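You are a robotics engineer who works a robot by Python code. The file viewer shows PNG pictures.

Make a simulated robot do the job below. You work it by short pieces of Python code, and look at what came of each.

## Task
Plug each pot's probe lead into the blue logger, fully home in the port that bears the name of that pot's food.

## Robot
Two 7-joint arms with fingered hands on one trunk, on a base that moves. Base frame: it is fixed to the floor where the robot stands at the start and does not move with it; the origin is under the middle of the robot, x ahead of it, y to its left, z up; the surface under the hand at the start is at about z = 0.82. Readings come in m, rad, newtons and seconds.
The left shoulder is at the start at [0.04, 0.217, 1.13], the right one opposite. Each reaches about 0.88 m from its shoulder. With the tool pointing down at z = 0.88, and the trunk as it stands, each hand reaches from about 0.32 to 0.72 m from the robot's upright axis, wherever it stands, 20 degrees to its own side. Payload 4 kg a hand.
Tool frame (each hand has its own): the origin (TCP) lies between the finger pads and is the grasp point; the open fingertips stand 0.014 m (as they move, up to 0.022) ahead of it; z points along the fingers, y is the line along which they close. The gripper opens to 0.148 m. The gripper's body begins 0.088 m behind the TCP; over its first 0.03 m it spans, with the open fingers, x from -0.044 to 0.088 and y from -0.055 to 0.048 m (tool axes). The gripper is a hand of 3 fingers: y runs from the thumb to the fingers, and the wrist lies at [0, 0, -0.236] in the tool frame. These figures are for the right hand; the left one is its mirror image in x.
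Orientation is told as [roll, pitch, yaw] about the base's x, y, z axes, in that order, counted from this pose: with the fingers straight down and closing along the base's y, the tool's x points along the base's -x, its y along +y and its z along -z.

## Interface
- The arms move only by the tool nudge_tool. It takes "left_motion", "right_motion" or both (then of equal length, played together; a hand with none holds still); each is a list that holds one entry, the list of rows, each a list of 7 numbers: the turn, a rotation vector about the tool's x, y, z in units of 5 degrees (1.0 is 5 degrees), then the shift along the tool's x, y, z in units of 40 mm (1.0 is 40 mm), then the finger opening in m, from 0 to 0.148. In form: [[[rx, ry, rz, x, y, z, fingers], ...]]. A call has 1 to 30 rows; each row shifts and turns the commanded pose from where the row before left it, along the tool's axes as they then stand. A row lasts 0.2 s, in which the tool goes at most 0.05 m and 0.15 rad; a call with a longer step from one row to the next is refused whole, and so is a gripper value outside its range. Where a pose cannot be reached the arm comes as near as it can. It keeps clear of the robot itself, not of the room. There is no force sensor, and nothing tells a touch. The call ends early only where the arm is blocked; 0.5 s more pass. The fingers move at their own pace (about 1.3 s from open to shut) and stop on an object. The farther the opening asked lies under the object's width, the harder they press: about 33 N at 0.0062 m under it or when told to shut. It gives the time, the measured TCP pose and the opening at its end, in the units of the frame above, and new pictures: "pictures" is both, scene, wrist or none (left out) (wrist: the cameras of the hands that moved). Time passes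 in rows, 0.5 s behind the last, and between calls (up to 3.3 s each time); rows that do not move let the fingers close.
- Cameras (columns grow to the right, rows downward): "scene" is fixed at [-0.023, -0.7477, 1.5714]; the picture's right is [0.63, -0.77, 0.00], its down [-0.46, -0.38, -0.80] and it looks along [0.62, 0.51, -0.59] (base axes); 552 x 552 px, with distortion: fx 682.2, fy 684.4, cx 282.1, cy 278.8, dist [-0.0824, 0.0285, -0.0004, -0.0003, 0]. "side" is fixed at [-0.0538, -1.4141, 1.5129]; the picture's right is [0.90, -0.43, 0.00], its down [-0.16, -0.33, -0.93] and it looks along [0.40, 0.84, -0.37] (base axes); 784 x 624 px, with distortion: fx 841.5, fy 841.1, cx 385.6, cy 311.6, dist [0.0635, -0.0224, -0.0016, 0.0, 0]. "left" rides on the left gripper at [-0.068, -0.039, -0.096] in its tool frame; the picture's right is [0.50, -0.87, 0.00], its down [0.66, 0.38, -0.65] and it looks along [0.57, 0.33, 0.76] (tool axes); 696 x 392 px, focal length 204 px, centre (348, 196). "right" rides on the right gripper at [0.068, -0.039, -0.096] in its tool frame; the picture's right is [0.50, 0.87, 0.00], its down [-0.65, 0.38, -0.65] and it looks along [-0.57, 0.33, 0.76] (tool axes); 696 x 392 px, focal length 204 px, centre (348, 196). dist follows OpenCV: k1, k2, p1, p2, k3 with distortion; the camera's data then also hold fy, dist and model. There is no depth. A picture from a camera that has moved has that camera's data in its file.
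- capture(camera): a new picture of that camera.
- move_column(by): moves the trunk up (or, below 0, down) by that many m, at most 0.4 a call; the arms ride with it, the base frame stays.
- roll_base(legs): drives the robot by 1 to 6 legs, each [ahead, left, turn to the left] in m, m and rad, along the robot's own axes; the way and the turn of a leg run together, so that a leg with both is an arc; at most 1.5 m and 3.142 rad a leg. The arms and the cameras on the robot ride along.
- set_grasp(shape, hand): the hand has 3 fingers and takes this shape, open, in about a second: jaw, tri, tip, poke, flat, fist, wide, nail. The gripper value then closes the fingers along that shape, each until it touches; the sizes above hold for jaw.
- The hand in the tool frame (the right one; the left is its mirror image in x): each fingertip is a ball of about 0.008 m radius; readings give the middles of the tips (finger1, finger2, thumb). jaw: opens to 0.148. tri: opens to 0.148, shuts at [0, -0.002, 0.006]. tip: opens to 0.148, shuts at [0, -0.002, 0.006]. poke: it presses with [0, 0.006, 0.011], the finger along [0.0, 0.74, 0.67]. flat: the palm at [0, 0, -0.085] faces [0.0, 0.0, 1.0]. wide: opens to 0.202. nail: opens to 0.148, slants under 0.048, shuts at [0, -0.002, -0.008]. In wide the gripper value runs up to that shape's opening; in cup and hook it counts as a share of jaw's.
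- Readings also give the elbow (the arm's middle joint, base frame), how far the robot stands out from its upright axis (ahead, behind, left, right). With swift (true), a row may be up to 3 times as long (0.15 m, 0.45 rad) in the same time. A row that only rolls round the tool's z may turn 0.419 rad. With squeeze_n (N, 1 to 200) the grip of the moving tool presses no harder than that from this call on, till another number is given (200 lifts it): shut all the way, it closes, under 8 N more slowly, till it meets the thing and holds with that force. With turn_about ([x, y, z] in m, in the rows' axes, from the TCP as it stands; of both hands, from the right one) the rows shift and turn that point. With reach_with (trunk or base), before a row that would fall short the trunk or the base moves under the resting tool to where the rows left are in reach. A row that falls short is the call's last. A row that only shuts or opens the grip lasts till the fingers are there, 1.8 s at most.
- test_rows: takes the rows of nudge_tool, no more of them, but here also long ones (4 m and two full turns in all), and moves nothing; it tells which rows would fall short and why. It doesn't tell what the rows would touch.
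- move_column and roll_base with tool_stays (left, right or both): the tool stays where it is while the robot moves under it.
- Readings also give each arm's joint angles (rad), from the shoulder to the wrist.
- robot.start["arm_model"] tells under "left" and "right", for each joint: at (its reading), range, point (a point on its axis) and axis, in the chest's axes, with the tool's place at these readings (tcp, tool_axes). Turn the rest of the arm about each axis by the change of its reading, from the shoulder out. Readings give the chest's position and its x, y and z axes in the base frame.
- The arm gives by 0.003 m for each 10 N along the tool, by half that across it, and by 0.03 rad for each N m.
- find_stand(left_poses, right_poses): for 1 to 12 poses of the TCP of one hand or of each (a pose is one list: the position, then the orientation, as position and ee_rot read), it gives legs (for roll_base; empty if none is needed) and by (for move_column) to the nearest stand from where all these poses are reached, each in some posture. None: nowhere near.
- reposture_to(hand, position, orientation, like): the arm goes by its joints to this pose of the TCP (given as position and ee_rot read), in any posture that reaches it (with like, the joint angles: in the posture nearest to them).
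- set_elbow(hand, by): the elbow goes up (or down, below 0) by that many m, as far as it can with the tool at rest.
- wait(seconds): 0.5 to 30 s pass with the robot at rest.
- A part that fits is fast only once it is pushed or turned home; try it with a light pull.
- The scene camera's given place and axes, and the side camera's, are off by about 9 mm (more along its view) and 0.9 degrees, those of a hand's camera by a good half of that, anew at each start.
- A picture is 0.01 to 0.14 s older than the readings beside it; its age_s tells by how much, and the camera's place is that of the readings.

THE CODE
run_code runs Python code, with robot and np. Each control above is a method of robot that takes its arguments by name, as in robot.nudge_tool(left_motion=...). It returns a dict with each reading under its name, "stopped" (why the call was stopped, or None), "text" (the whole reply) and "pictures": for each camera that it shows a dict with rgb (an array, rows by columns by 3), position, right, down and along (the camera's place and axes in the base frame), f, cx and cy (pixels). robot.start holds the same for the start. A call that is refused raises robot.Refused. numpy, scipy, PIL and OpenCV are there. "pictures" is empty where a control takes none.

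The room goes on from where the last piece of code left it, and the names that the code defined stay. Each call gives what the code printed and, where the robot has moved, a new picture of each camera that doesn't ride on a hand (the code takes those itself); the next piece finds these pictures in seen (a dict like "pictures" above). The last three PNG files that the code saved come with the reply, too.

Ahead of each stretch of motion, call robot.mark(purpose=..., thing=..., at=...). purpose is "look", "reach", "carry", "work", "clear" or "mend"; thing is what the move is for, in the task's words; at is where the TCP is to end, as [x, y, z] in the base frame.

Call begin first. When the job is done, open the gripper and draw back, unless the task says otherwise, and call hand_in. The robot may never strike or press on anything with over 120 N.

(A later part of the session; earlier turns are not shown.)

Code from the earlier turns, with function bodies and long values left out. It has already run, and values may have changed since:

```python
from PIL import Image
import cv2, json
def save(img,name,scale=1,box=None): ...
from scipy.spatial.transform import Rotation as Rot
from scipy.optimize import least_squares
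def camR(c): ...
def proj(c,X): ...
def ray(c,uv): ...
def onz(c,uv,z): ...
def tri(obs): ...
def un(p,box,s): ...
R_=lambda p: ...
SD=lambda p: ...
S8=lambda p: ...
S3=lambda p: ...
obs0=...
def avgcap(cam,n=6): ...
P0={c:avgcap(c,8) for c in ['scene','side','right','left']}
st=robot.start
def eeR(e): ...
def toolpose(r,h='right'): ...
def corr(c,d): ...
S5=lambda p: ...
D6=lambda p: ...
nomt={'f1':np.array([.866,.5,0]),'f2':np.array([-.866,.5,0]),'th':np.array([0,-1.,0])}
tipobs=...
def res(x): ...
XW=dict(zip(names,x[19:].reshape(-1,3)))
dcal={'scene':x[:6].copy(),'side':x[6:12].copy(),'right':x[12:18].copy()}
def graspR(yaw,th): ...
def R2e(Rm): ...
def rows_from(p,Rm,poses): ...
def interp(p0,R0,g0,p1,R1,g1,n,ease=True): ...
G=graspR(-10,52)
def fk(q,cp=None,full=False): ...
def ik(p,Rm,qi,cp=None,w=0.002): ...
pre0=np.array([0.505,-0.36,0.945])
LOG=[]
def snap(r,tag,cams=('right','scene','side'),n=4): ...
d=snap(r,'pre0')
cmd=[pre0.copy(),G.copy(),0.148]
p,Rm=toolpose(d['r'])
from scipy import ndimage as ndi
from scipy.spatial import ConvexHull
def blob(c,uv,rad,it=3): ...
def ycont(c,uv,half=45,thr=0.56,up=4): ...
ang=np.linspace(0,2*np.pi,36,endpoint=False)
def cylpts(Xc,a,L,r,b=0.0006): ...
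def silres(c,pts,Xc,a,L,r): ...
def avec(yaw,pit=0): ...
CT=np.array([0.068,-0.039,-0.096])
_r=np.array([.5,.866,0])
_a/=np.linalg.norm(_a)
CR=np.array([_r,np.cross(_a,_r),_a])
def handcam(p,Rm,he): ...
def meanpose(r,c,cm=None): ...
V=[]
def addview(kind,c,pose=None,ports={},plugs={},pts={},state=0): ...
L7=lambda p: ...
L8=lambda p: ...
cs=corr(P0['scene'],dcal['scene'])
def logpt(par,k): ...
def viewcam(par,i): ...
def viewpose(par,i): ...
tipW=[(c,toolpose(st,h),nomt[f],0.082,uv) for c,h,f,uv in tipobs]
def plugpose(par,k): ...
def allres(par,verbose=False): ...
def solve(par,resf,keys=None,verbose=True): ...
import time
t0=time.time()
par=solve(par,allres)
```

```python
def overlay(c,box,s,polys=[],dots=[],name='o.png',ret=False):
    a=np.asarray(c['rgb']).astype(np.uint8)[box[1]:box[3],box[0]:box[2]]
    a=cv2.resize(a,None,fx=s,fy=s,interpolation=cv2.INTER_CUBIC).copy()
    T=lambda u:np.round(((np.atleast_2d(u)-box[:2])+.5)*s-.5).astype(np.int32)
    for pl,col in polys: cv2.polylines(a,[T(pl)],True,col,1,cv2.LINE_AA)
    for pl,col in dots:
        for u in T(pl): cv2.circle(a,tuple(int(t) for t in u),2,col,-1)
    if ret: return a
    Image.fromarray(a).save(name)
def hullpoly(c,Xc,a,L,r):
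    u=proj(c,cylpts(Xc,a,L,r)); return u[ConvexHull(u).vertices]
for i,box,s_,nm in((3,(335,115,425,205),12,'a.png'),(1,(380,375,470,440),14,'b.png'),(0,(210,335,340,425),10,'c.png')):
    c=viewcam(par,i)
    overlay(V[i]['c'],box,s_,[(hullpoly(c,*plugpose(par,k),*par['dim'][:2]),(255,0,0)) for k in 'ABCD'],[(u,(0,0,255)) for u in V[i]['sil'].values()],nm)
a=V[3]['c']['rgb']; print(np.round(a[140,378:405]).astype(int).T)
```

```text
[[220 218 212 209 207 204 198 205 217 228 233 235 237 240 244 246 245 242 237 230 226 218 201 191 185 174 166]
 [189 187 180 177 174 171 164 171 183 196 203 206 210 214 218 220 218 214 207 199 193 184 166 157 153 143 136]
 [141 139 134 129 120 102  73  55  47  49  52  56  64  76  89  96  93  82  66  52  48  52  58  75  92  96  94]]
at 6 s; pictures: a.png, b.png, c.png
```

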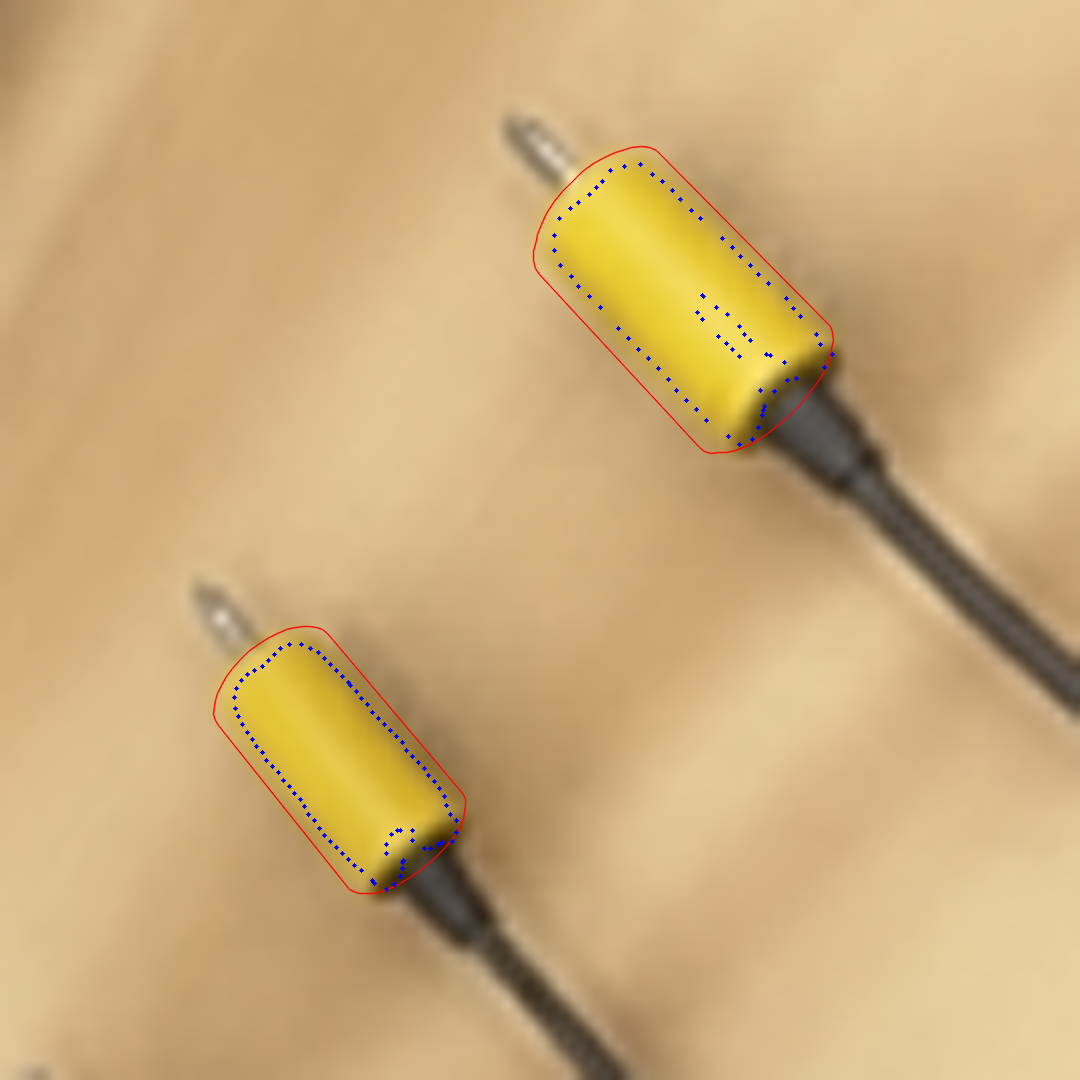

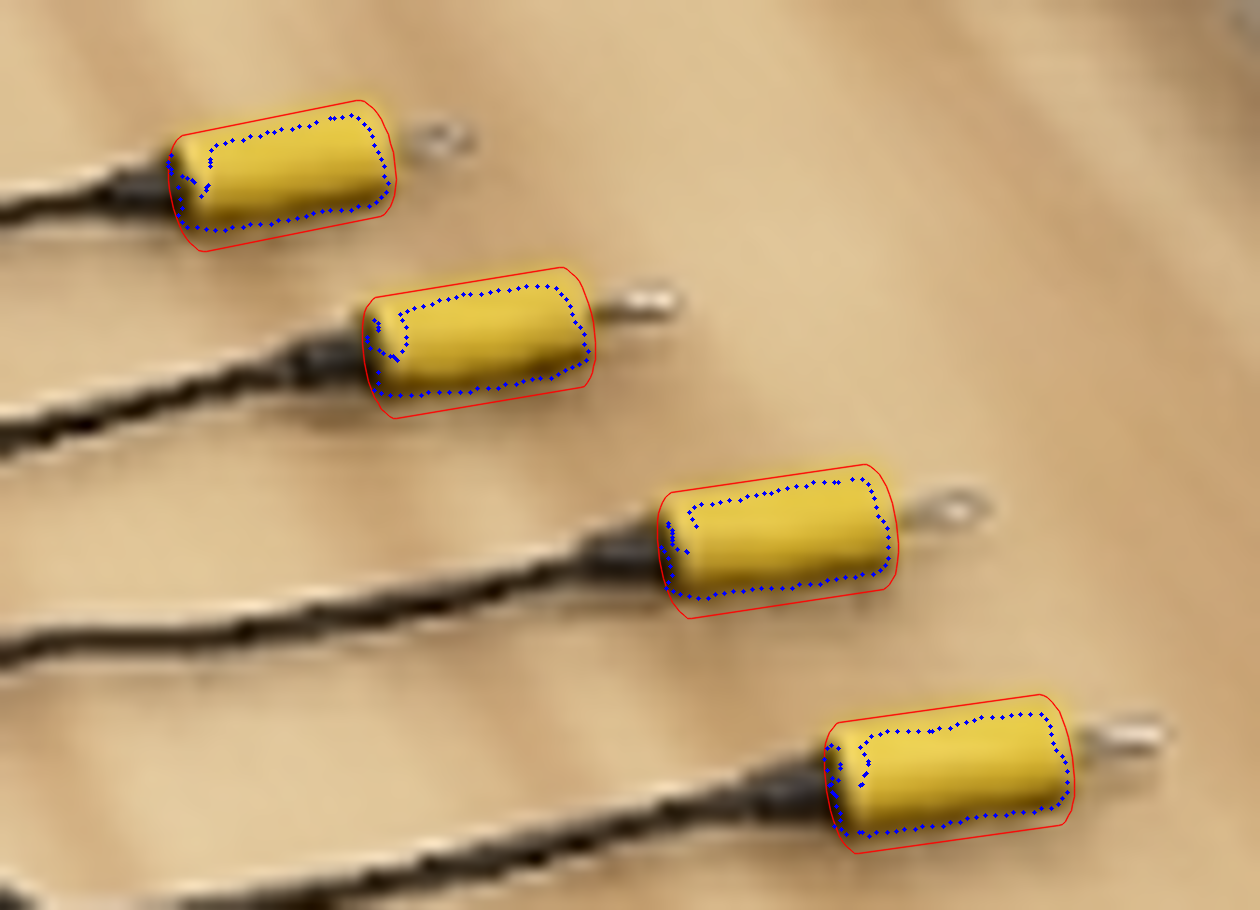

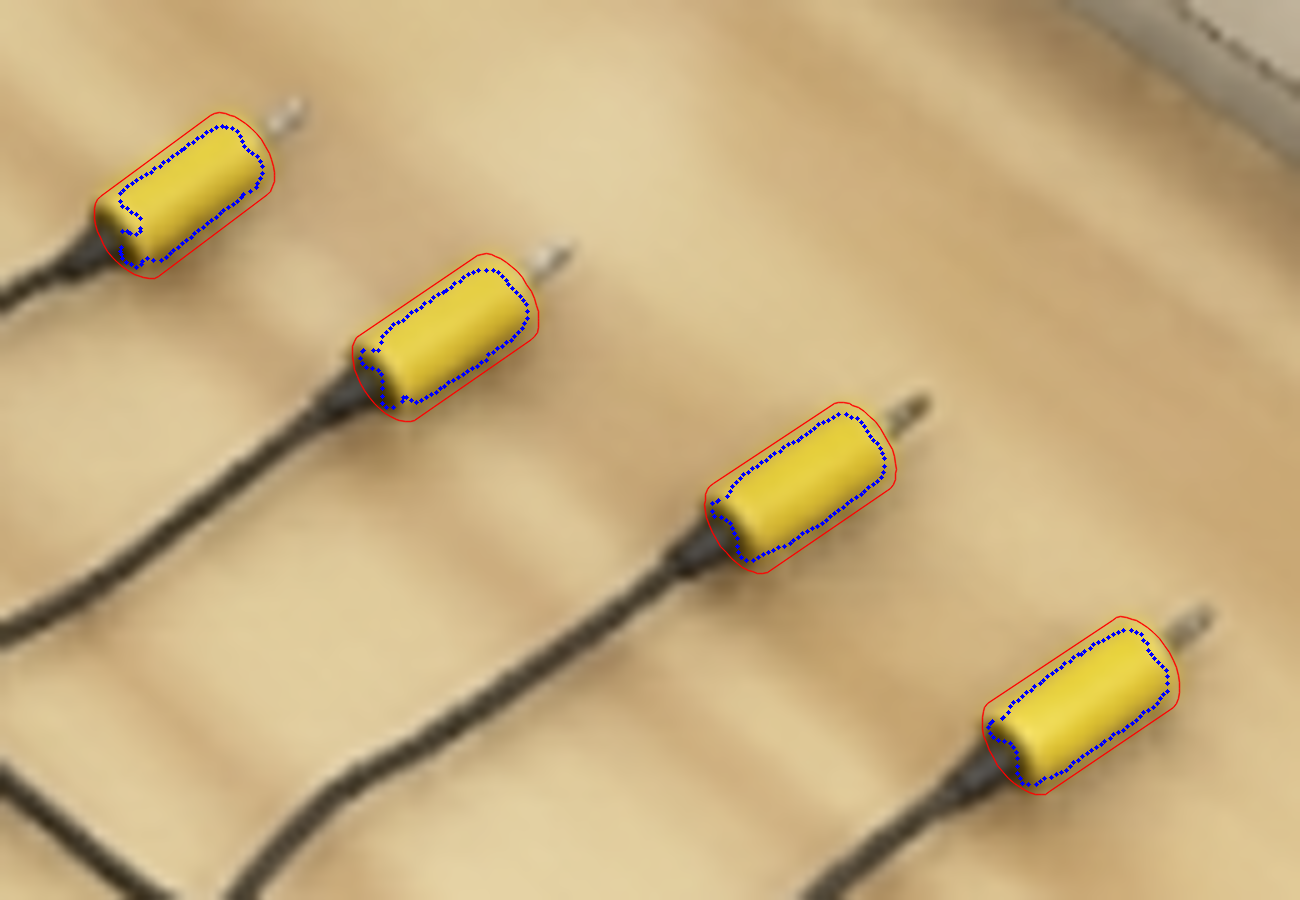

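```python
def tcp_for(pinch,Rm,rho=0.0167): return pinch-Rm@np.array([0,rho/2,0.006])
def go(poses,pictures=None,**kw):
    global cmd
    rows=rows_from(cmd[0],cmd[1],poses)
    r=robot.nudge_tool(right_motion=[rows],**kw)
    cmd=[poses[-1][0].copy(),poses[-1][1].copy(),poses[-1][2]]
    p,Rm=toolpose(r)
    print('t',r['clock'],'stopped',r['stopped'],'cmd',cmd[0],'meas-cmd mm',np.round((p-cmd[0])*1e3,1),'rot',np.round(Rot.from_matrix(Rm@cmd[1].T).as_rotvec(),4),'w',r['right_grip_width'])
    print('  tips',r['right_fingertips'],'q',r['right_joint angles'],'chest z',r['chest position'][2])
    if 'short' in r['text'] or r['stopped']: print(r['text'])
    return r
TH=55
Xc,a=plugpose(par,'C'); GC=graspR(np.degrees(par['C'][2]),TH)
pin=Xc-a*0.0065+[0,0,0.0015]
gp=tcp_for(pin,GC); pre=gp-a*0.028+[0,0,0.024]
ps=interp(*cmd,pre,GC,0.028,8)
ps=[(p_,R__,max(0.028,0.148-0.12*(i+1)/5)) for i,(p_,R__,g) in enumerate(ps)]
print(robot.test_rows(right_motion=[rows_from(cmd[0],cmd[1],ps+[(gp,GC,.028)])])['text'])
robot.mark(purpose='reach',thing='puree probe lead plug',at=gp.tolist())
r=go(ps)
d=snap(r,'preC'); d['cmd']=(cmd[0].copy(),cmd[1].copy()); save(d['right'],'r.png',2); save(d['side'],'sd.png',6,(330,330,520,450))
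```

```text
every row is in reach
right fingertips at the last pose, as now bent (base frame): [[0.534, -0.375, 0.8], [0.555, -0.235, 0.8], [0.614, -0.316, 0.901]]
t 8.2 stopped None cmd [ 0.5353 -0.3037  0.8613] meas-cmd mm [ 0.2 -2.1 -1.4] rot [ 0.0061  0.     -0.0013] w 0.0334
  tips [[0.0143, 0.0082, 0.0034], [-0.014, 0.0079, 0.0036], [0.0003, -0.0242, 0.0039]] q [1.11, 1.075, -1.499, 2.285, 0.693, -1.607, -1.112] chest z 1.1256
at 8 s; pictures: scene, side, r.png, sd.png
```

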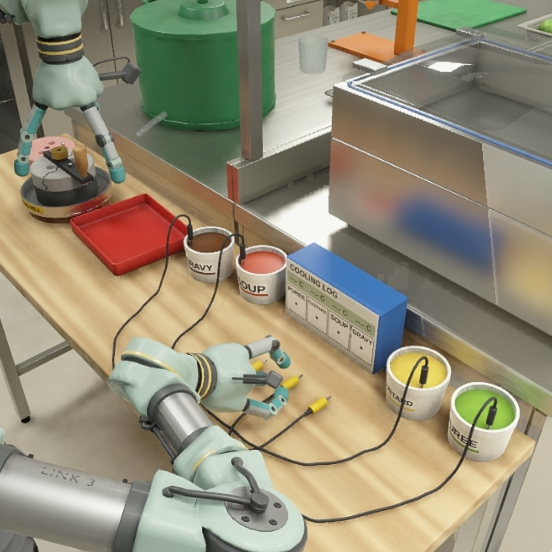

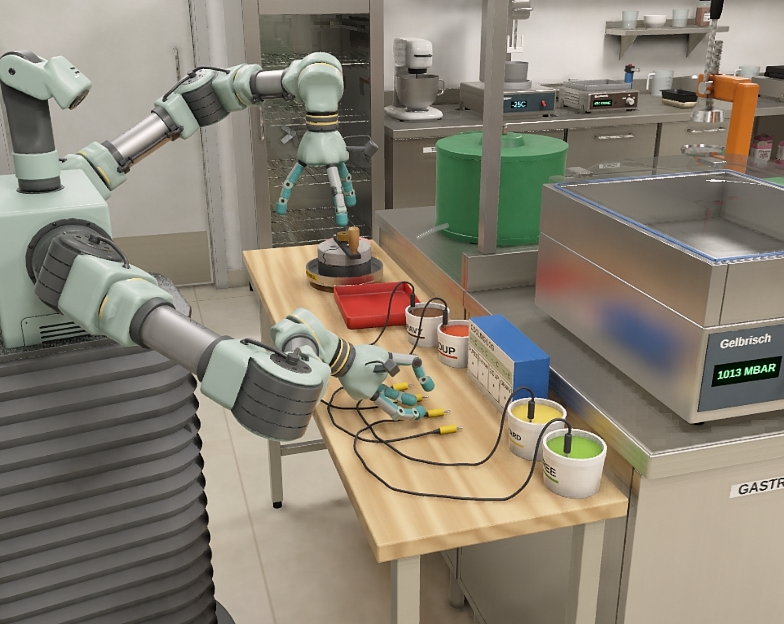

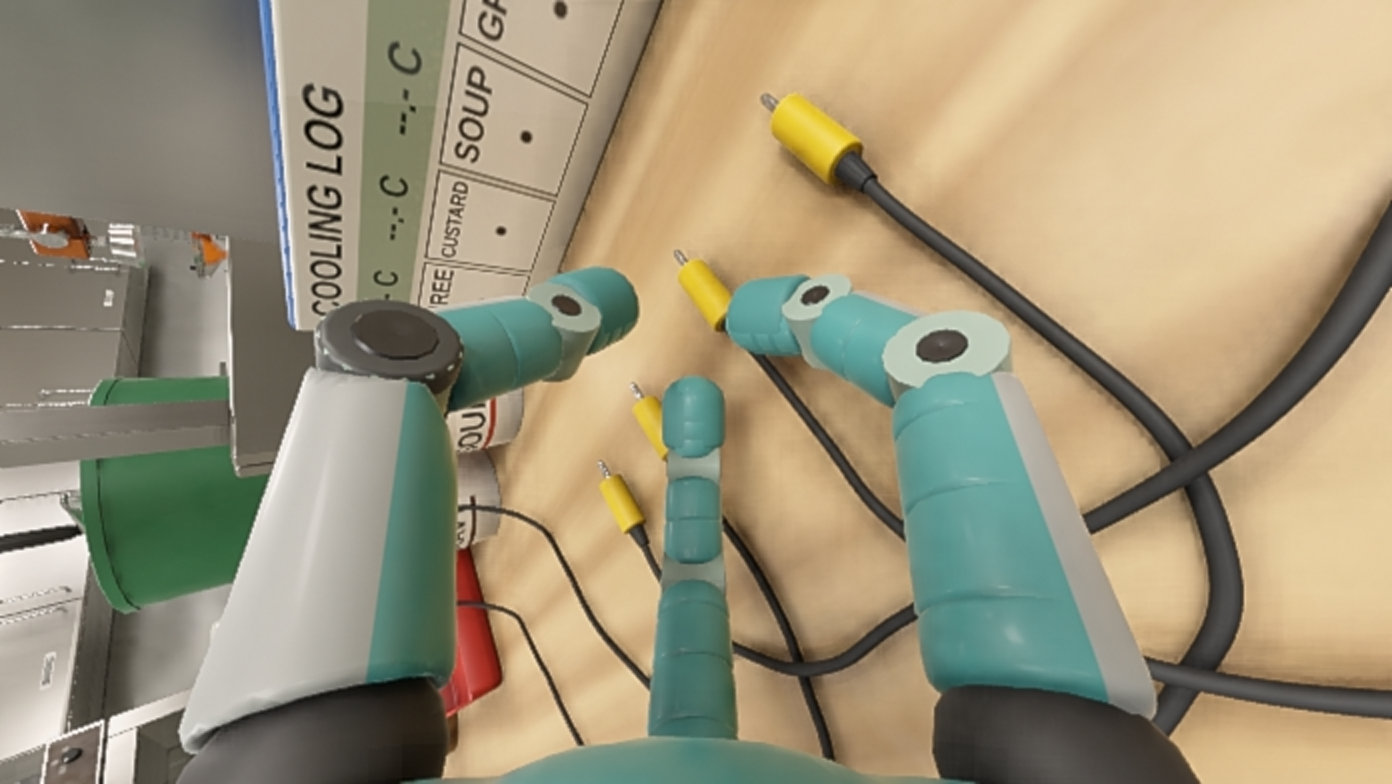

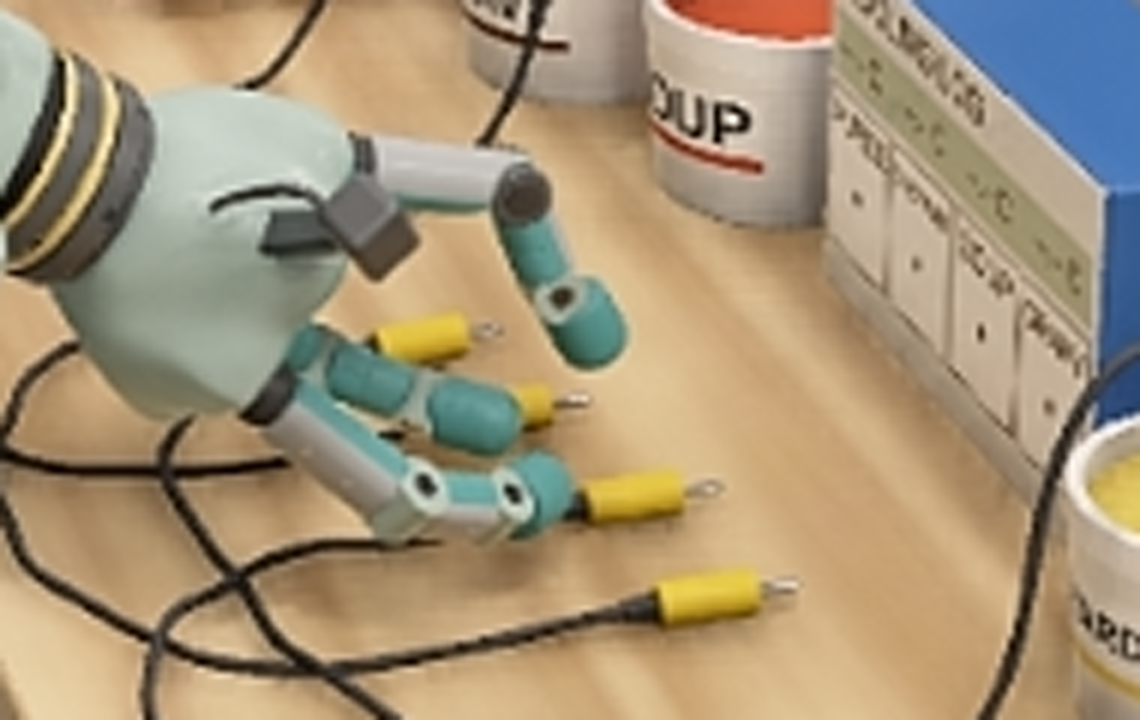

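```python
r2=robot.wait(seconds=0.5); print(r2['text'])
d2=snap(r2,'preC2'); d2['cmd']=d['cmd']
print(np.abs(d2['right']['rgb']-d['right']['rgb']).mean())
save(d2['right'],'r.png',6,(230,90,470,290)); save(d2['scene'],'s.png',9,(200,320,340,440))
```

```text
clock: 8.7
left_position: [0.5182, 0.0445, 1.1094]
left_ee_rot: [0.003, 0.002, 0.0]
left_grip_width: 0.1479
left_shape: jaw
left_fingertips: [[-0.0707, 0.0411, 0.0054], [0.0711, 0.0408, 0.0055], [0.0, -0.0821, 0.0058]]
left_joint angles: [2.075, 0.237, -1.698, 1.311, -1.808, 2.089, -1.211]
left_elbow: [0.3585, 0.2735, 1.2992]
right_position: [0.5355, -0.3057, 0.8597]
right_ee_rot: [-0.956, -0.003, 1.42]
right_grip_width: 0.0272
right_shape: jaw
right_fingertips: [[0.0174, 0.0102, 0.0044], [-0.0172, 0.0094, 0.0046], [0.0, -0.0216, 0.0056]]
right_joint angles: [1.108, 1.075, -1.499, 2.285, 0.695, -1.607, -1.114]
right_elbow: [0.2187, -0.5237, 1.0417]
trunk travel left (down, up): [-0.3, 0.206]
robot x, y, heading: [0.0006, 0.0036, -0.002]
stands out: [0.613, 0.276, 0.342, 0.589]
chest position: [0.0046, -0.001, 1.1255]
chest axes: [[1.0, 0.0, -0.0043], [0.0, 1.0, 0.0013], [0.0043, -0.0013, 1.0]]
4.319505532097897
at 9 s; pictures: scene, side, r.png, s.png
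```

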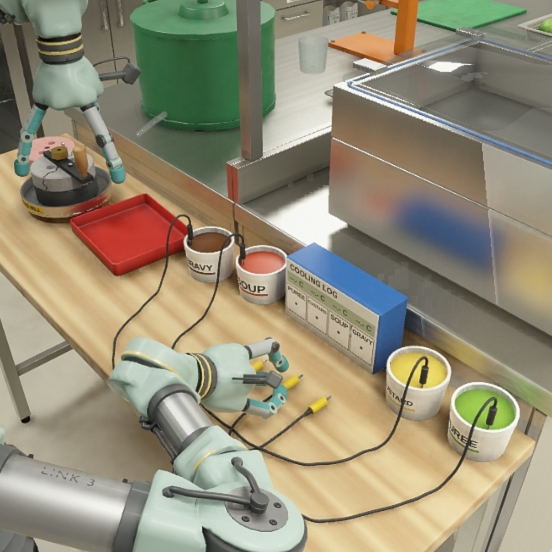

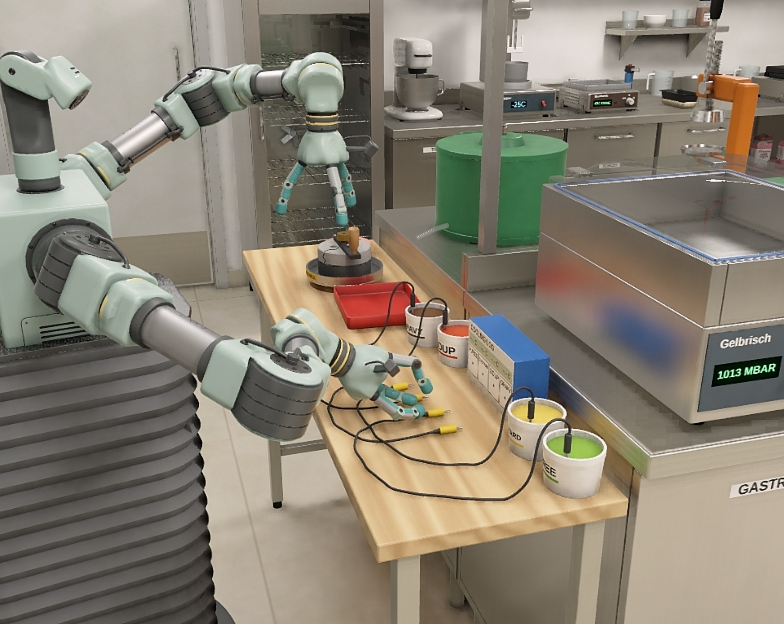

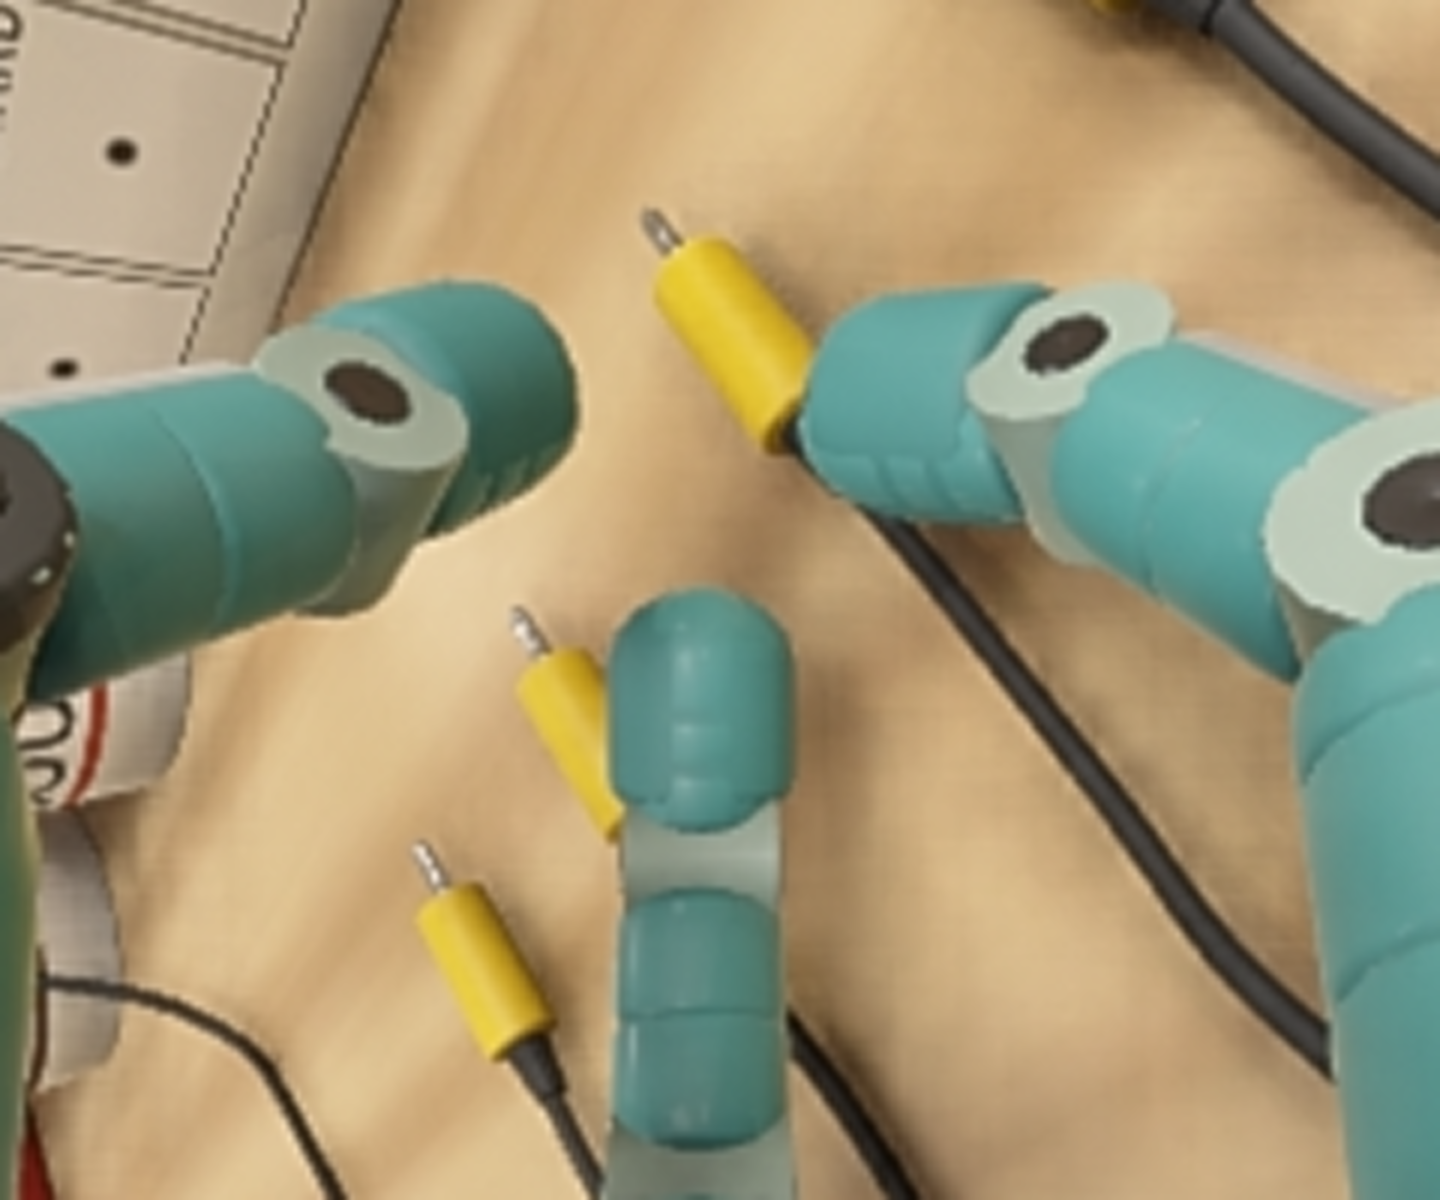

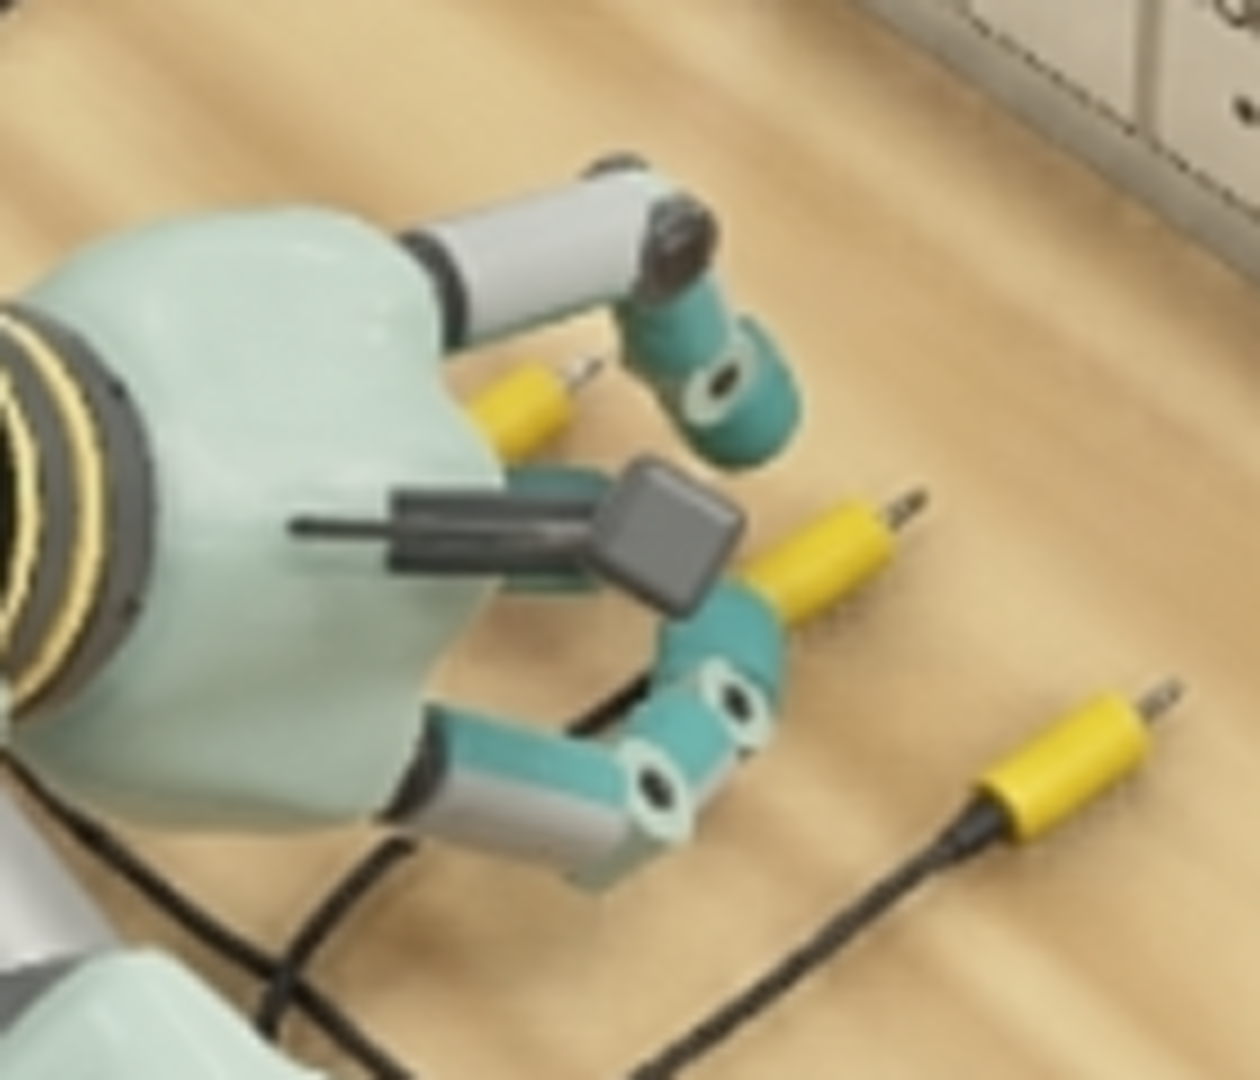

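```python
d3=snap(r2,'preC3',n=8); d3['cmd']=d['cmd']
save(d3['right'],'r.png',4,(150,110,530,290)); save(d3['scene'],'s.png',9,(200,320,340,440)); save(d3['side'],'sd.png',11,(350,335,460,435))
print(d3['right']['position'],d2['right']['position'],d['right']['position'])
```

```text
[ 0.4678 -0.3624  0.9483] [ 0.4678 -0.3624  0.9483] [ 0.4676 -0.3624  0.9485]
at 9 s; pictures: r.png, s.png, sd.png
```

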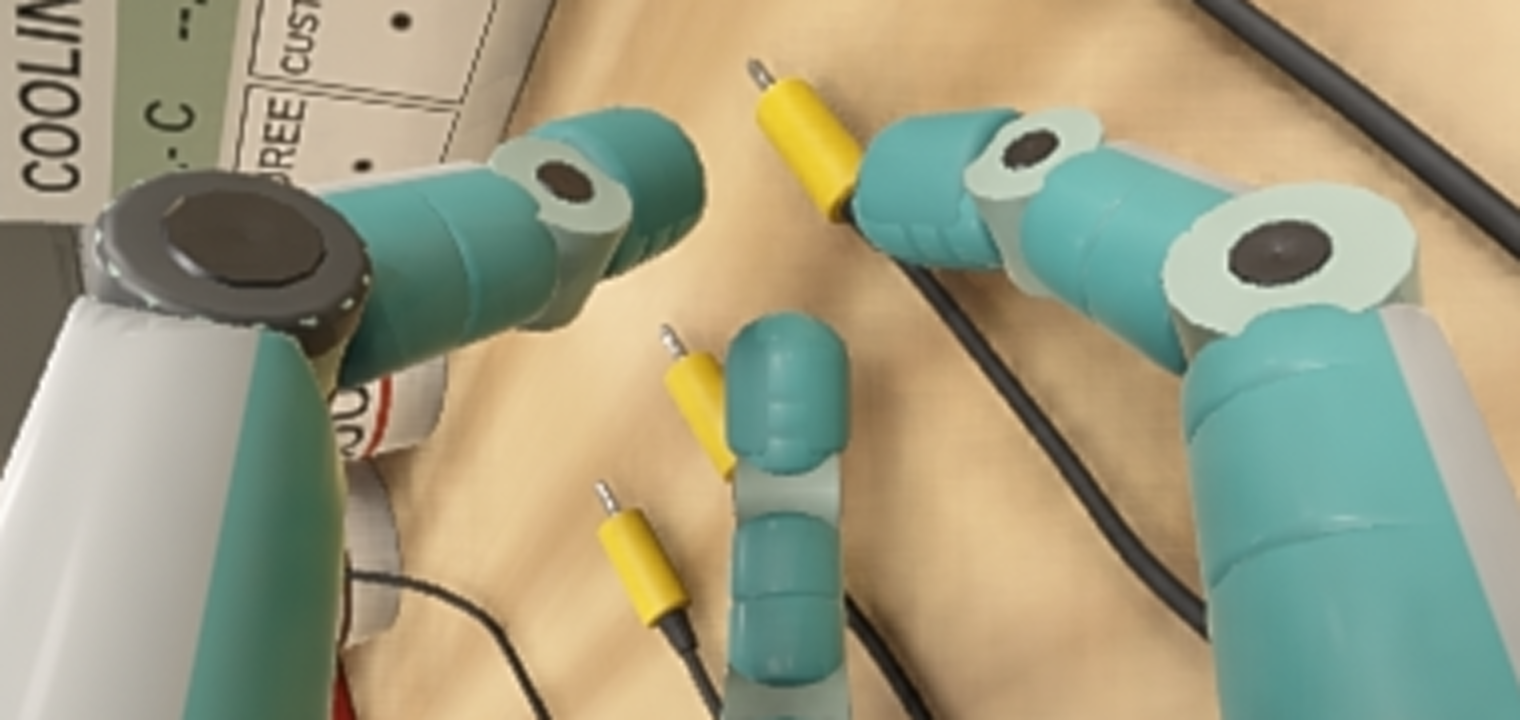

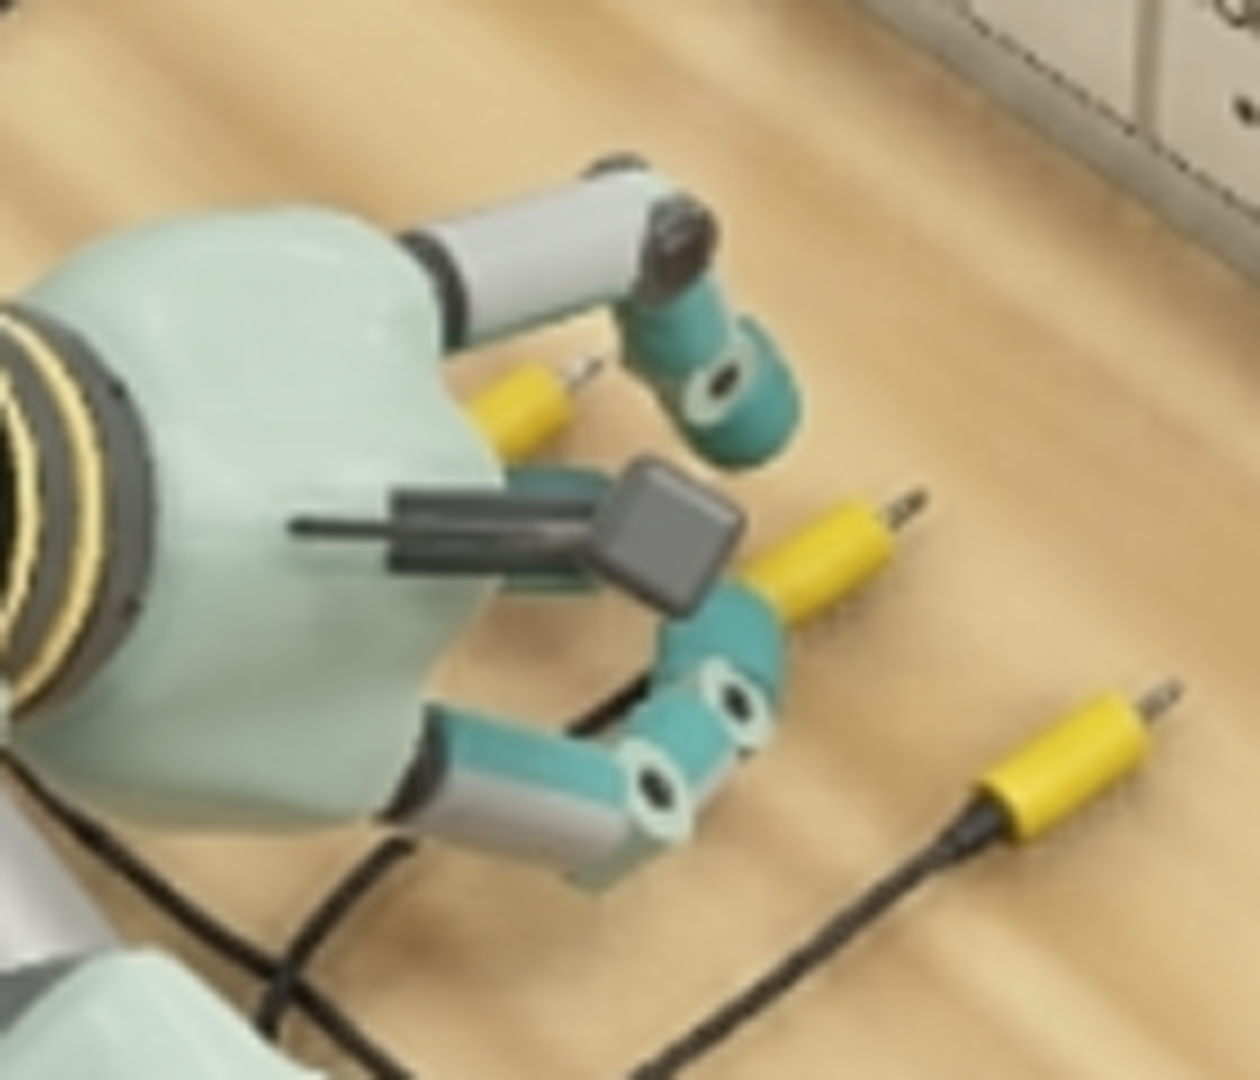

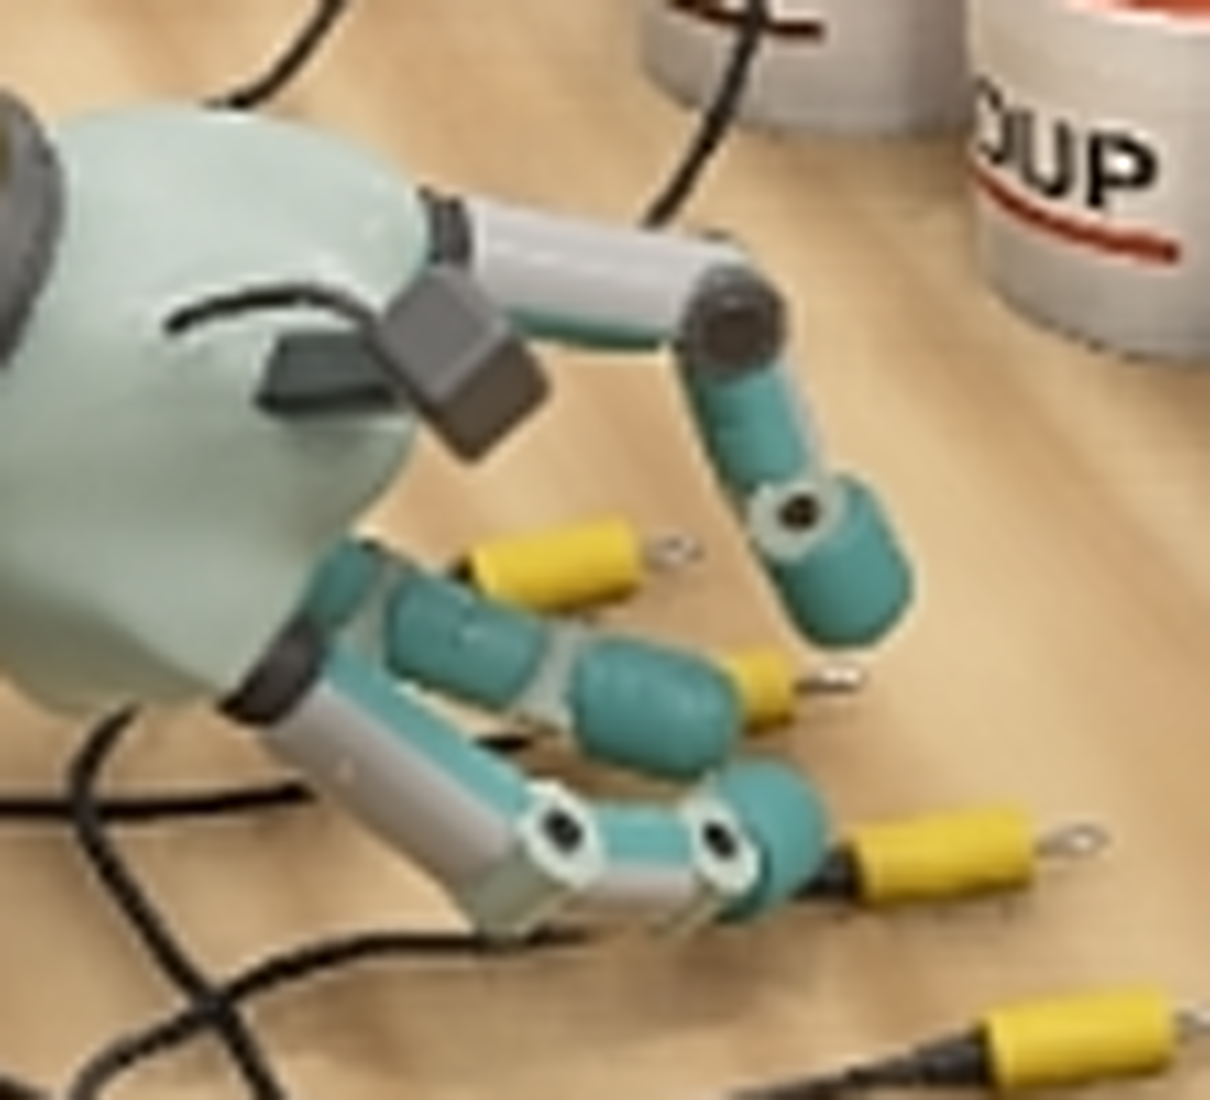

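```python
def edges(c,cam,Xc,a,L,r,n=28,srch=3.0,rear=False):
    img=np.asarray(c['rgb'],float); ch=(img[...,0]+img[...,1])/2-img[...,2]; teal=img[...,1]-img[...,0]
    poly=hullpoly(cam,Xc,a,L,r); poly=np.vstack([poly,poly[:1]]); sl=np.r_[0,np.cumsum(np.linalg.norm(np.diff(poly,axis=0),axis=1))]
    cen=proj(cam,Xc); ax=proj(cam,Xc+a*L/2)-proj(cam,Xc-a*L/2); ax/=np.linalg.norm(ax)
    wpx=np.ptp(poly@np.array([-ax[1],ax[0]]))/2
    out=[]; at=lambda s:np.array([np.interp(s%sl[-1],sl,poly[:,0]),np.interp(s%sl[-1],sl,poly[:,1])])
    for s in np.linspace(0,sl[-1],n,endpoint=False):
        p=at(s); t=at(s+1)-at(s-1); t/=np.linalg.norm(t); nn=np.array([t[1],-t[0]]); nn*=np.sign(nn@(p-cen))
        if nn@ax<-0.3 and not rear: continue
        if abs(nn@ax)>0.3 and abs((p-cen)@np.array([-ax[1],ax[0]]))<0.45*wpx: continue
        ts=np.arange(-srch,srch+.01,.25); q=p+np.outer(ts,nn)
        if q.min()<2 or q[:,0].max()>img.shape[1]-3 or q[:,1].max()>img.shape[0]-3: continue
        v=ndi.map_coordinates(ch,q.T[::-1],order=1); tl=ndi.map_coordinates(teal,q.T[::-1],order=1)
        if tl.max()>0: continue
        hi=v[:len(v)//2].max(); lo=v[-4:].mean()
        if hi-lo<30: continue
        m=(hi+lo)/2; j=np.nonzero((v[:-1]>=m)&(v[1:]<m))[0]
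        if len(j)==0: continue
        j=j[-1]; out.append(p+nn*(ts[j]+.25*(v[j]-m)/(v[j]-v[j+1])))
    return np.array(out)
def solve(par,resf,keys=None,verbose=True,it=6):
    for i,v in enumerate(V):
        if v['kind']=='right': par.setdefault('v%d'%i,np.zeros(6))
    keys=keys or list(par); sz=[len(par[k]) for k in keys]; ix=np.cumsum([0]+sz)
    def unpack(x):
        q=dict(par); q.update({k:x[ix[j]:ix[j+1]] for j,k in enumerate(keys)}); return q
    x=np.concatenate([np.array(par[k],float) for k in keys])
    for _ in range(it):
        f=resf(unpack(x)); J=np.array([(resf(unpack(x+np.eye(len(x))[j]*1e-6))-f)/1e-6 for j in range(len(x))]).T
        dx=np.zeros(len(x))
        for __ in range(5):
            w=1/np.sqrt(1+((f+J@dx)/1.5)**2); H=J.T@(J*w[:,None])+np.eye(len(x))*1e-1; dx=-np.linalg.solve(H,J.T@(w*f))
        x=x+dx
        if np.abs(dx).max()<2e-5: break
    out=unpack(x); sd=np.sqrt(np.diag(np.linalg.inv(H)))
    if verbose:
        print('rms',np.sqrt(np.mean(resf(out)**2)),len(f))
        for j,k in enumerate(keys): print(k,out[k],'+-',sd[ix[j]:ix[j+1]])
    return out
def allres(par,verbose=False):
    r=[]; L,rad,pin=par['dim']
    for i,v in enumerate(V):
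        if v.get('off'): continue
        c=viewcam(par,i); out={}
        for k,uv in v['pts'].items():
            if k[0]=='j': X=par[k]; sg=.25
            elif k[-1]=='t': Xc,a=plugpose(par,k[:-1]); X=Xc+a*(L/2+pin); sg=.6
            else: X=logpt(par,k); sg=.15 if k[0]=='p' else .9
            e=proj(c,X)-uv; r+=list(e/sg); out[k]=np.round(e,1)
        for k,pts in v['sil'].items():
            if len(pts)<4: continue
            Xc,a=plugpose(par,k); e=silres(c,pts,Xc,a,L,rad); r+=list(e/0.6); out[k]=round(float(np.median(abs(e))),2)
        if v['kind']=='right': r+=list(np.array(par['v%d'%i])/([.0008]*3+[.002]*3))
        if verbose: print(i,v['kind'],out)
    C={k:corr(P0[k],np.array(par[k])) for k in('scene','side')}
    for c,(p,Rm),dirn,rho,uv in tipW:
        e=proj(C[c],p+Rm@(dirn*(rho+par['tipoff'][0])+[0,0,.006]))-uv; r+=list(e/1.0)
    sg=np.array([.006,.006,.012,.01,.01,.01])
    r+=list(par['scene']/sg)+list(par['side']/sg)+list(par['he']/sg/.6)
    if 'jT3' in par:
        p,Rm=viewpose(par,iC); tt=lambda k:Rm.T@(par[k]-p)
        o1=tt('jT3')[0]; o2=tt('jF3')@np.array([.5,-.866,0]); r.append((o1-o2)/.0004)
        r.append((L-0.0255)/.001)
    return np.array(r)
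par.pop('bias'); par['dim']=np.array([.0255,.0064,.014])
Q4=lambda p:np.array(un(p,(150,110),4)); Q9=lambda p:np.array(un(p,(200,320),9)); Q11=lambda p:np.array(un(p,(350,335),11))
iC=len(V)
addview('right',d3['right'],meanpose(r2,d3['right'],d3['cmd']),ports={'p1':(Q4((361,165)),3),'p2':(Q4((401,21)),4),'p3':((262.5,68),5),'p4':((279.5,4.5),0)} if False else {'p1':(Q4((361,165)),3),'p2':(Q4((401,21)),4),'p3':((262.5,68),5)},
  pts={'Ct':Q4((752,60)),'Bt':Q4((666,324)),'At':Q4((599,481)),'Dt':np.array([380.7,47.2]),'jT3':Q4((565,181)),'jF3':Q4((1031,149)),'jF2':Q4((1281,252)),'jT2':Q4((245,236))})
addview('scene',d3['scene'],ports={'jT3':(Q9((724,382)),2.3),'jF3':(Q9((737,704)),2.3),'jF2':(Q9((656,791)),2.8)},pts={'jT2':Q9((686,242))})
addview('side',d3['side'],ports={'jT3':(Q11((799,512)),2.2),'jF3':(Q11((718,838)),2.2),'jF2':(Q11((561,830)),2.6)},pts={'jT2':Q11((740,327))})
par['v%d'%iC]=np.zeros(6)
for k in('jT3','jF3','jF2','jT2'): par[k]=tri([(viewcam(par,i),V[i]['pts'][k]) for i in(iC,iC+1,iC+2)])[0]
for v in V: v['sil']={}
par=solve(par,allres,keys=[k for k in par if k not in('dim',)],verbose=False,it=3)
for rep in range(2):
    for i,ks in((0,'ABCD'),(1,'ABCD'),(2,'ABCD'),(3,'BCD'),(iC,'ACD')):
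        for k in ks: V[i]['sil'][k]=edges(V[i]['c'],viewcam(par,i),*plugpose(par,k),*par['dim'][:2],srch=4 if rep==0 else 3)
    par=solve(par,allres,verbose=rep==1,it=4)
_=allres(par,True)
p,Rm=viewpose(par,iC)
for k in('jT3','jF3','jF2','jT2'): print(k,Rm.T@(par[k]-p))
c=viewcam(par,iC)
overlay(V[iC]['c'],(280,30,450,280),5,[(hullpoly(c,*plugpose(par,k),*par['dim'][:2]),(255,0,0)) for k in 'ABCD'],[(u,(0,0,255)) for u in V[iC]['sil'].values()],'a.png')
```

```text
rms 0.5211142517784589 555
scene [ 0.0134  0.0081  0.0214 -0.0026 -0.0107 -0.004 ] +- [0.0016 0.0016 0.0027 0.0019 0.0019 0.0025]
side [-0.0012  0.0006 -0.0103  0.0013  0.     -0.0016] +- [0.0029 0.0024 0.0046 0.0018 0.0021 0.0023]
he [ 0.0006  0.0049  0.0125  0.0046 -0.005   0.0047] +- [0.0007 0.0009 0.0021 0.0021 0.0021 0.0026]
tipoff [0.0018] +- [0.0006]
log [ 0.685  -0.2929  0.8563 -0.1621  0.0482] +- [0.0018 0.0015 0.002  0.003  0.0002]
box [ 0.0992  0.079   0.0638 -0.0353] +- [0.0005 0.0005 0.0009 0.0012]
dim [0.026  0.006  0.0134] +- [0.0008 0.     0.0003]
zp [0.8236] +- [0.002]
A [ 0.5624 -0.1906 -0.103 ] +- [0.0015 0.0017 0.0175]
B [ 0.5639 -0.2433 -0.1416] +- [0.0015 0.0016 0.0163]
C [ 0.5723 -0.3061 -0.1686] +- [0.0015 0.0015 0.0105]
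D [ 0.5631 -0.365  -0.1622] +- [0.0015 0.0014 0.0069]
v2 [ 0.0003  0.0001  0.0002  0.0006 -0.001   0.0012] +- [0.0008 0.0007 0.0008 0.0018 0.0019 0.0017]
v3 [ 0.0001 -0.0003 -0.     -0.0007 -0.0006 -0.0004] +- [0.0006 0.0006 0.0006 0.0017 0.0017 0.0015]
v5 [-0.0001  0.0001 -0.0003  0.0007  0.0003 -0.0005] +- [0.0006 0.0006 0.0006 0.0016 0.0016 0.0015]
jT3 [ 0.5432 -0.3117  0.8918] +- [0.0013 0.0015 0.0018]
jF3 [ 0.5173 -0.3356  0.8537] +- [0.0013 0.0014 0.0019]
jF2 [ 0.4873 -0.3432  0.866 ] +- [0.0012 0.0014 0.0019]
jT2 [ 0.536  -0.3086  0.9229] +- [0.0014 0.0015 0.0017]
0 scene {'FTR': array([-0.9,  0.5]), 'BTR': array([-0. ,  0.4]), 'FBR': array([-1. , -0.5]), 'FTL': array([-1.4,  0.1]), 'BTL': array([-0.3,  0.2]), 'At': array([ 0. , -0.3]), 'Bt': array([-0.1, -0.6]), 'Ct': array([ 0.3, -0.5]), 'Dt': array([ 0.1, -0.7]), 'p2': array([0.1, 0. ]), 'p3': array([0., 0.]), 'p4': array([ 0., -0.]), 'A': 0.1, 'B': 0.12, 'C': 0.09, 'D': 0.14}
1 side {'FTR': array([-0.5,  0.4]), 'BTR': array([-0. , -0.5]), 'FTL': array([-0.8, -0.6]), 'BTL': array([ 0.3, -0.1]), 'At': array([-0.3, -0.6]), 'Bt': array([-0.2, -0.4]), 'Ct': array([-0.2, -0.5]), 'Dt': array([-0. , -0.9]), 'p1': array([-0.1, -0.1]), 'p2': array([ 0.1, -0. ]), 'p3': array([0. , 0.1]), 'p4': array([ 0., -0.]), 'A': 0.15, 'B': 0.07, 'C': 0.09, 'D': 0.08}
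2 right {'FTR': array([-0.3, -0.7]), 'BTR': array([-0.4,  0.4]), 'FBR': array([ 0.5, -1.3]), 'FTL': array([0.2, 0.1]), 'At': array([-0.4, -0.3]), 'Bt': array([-0.4, -0.3]), 'Ct': array([-0.1, -0.1]), 'Dt': array([-0.2,  0.4]), 'p1': array([0. , 0.1]), 'p2': array([0.1, 0.1]), 'p3': array([ 0.1, -0. ]), 'p4': array([ 0.1, -0. ]), 'A': 0.11, 'B': 0.07, 'C': 0.08, 'D': 0.11}
3 right {'FTR': array([-0.3,  0. ]), 'BTR': array([-0.1,  0.2]), 'FBR': array([-0.3,  0.3]), 'FTL': array([0.2, 1.4]), 'Dt': array([0. , 0.3]), 'Ct': array([0.1, 0.3]), 'Bt': array([0.6, 0.2]), 'At': array([-0.2,  0.4]), 'p4': array([ 0., -0.]), 'p3': array([ 0., -0.]), 'p2': array([ 0., -0.]), 'p1': array([-0., -0.]), 'B': 0.09, 'C': 0.09, 'D': 0.09}
4 scene {'p1': array([0.1, 0.1])}
5 right {'Ct': array([-0.4,  0.1]), 'Bt': array([-0.6,  0.5]), 'At': array([-0.3,  0.5]), 'Dt': array([ 0.1, -0.4]), 'jT3': array([0.1, 0. ]), 'jF3': array([-0.1,  0. ]), 'jF2': array([-0., -0.]), 'jT2': array([-0., -0.]), 'p1': array([-0., -0.]), 'p2': array([ 0., -0.]), 'p3': array([0., 0.]), 'A': 0.25, 'C': 0.08, 'D': 0.07}
6 scene {'jT2': array([-0.6,  0.3]), 'jT3': array([ 0.2, -0.5]), 'jF3': array([0.5, 1.2]), 'jF2': array([0.1, 0.5])}
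7 side {'jT2': array([ 0.8, -0. ]), 'jT3': array([-0.2, -0.1]), 'jF3': array([-0.2, -0.2]), 'jF2': array([-0.1, -0.3])}
jT3 [ 0.006  -0.0311 -0.0102]
jF3 [ 0.0337  0.0126 -0.0062]
jF2 [ 0.0457  0.019  -0.0367]
jT2 [ 0.0039 -0.0521 -0.0343]
at 9 s; pictures: a.png
```

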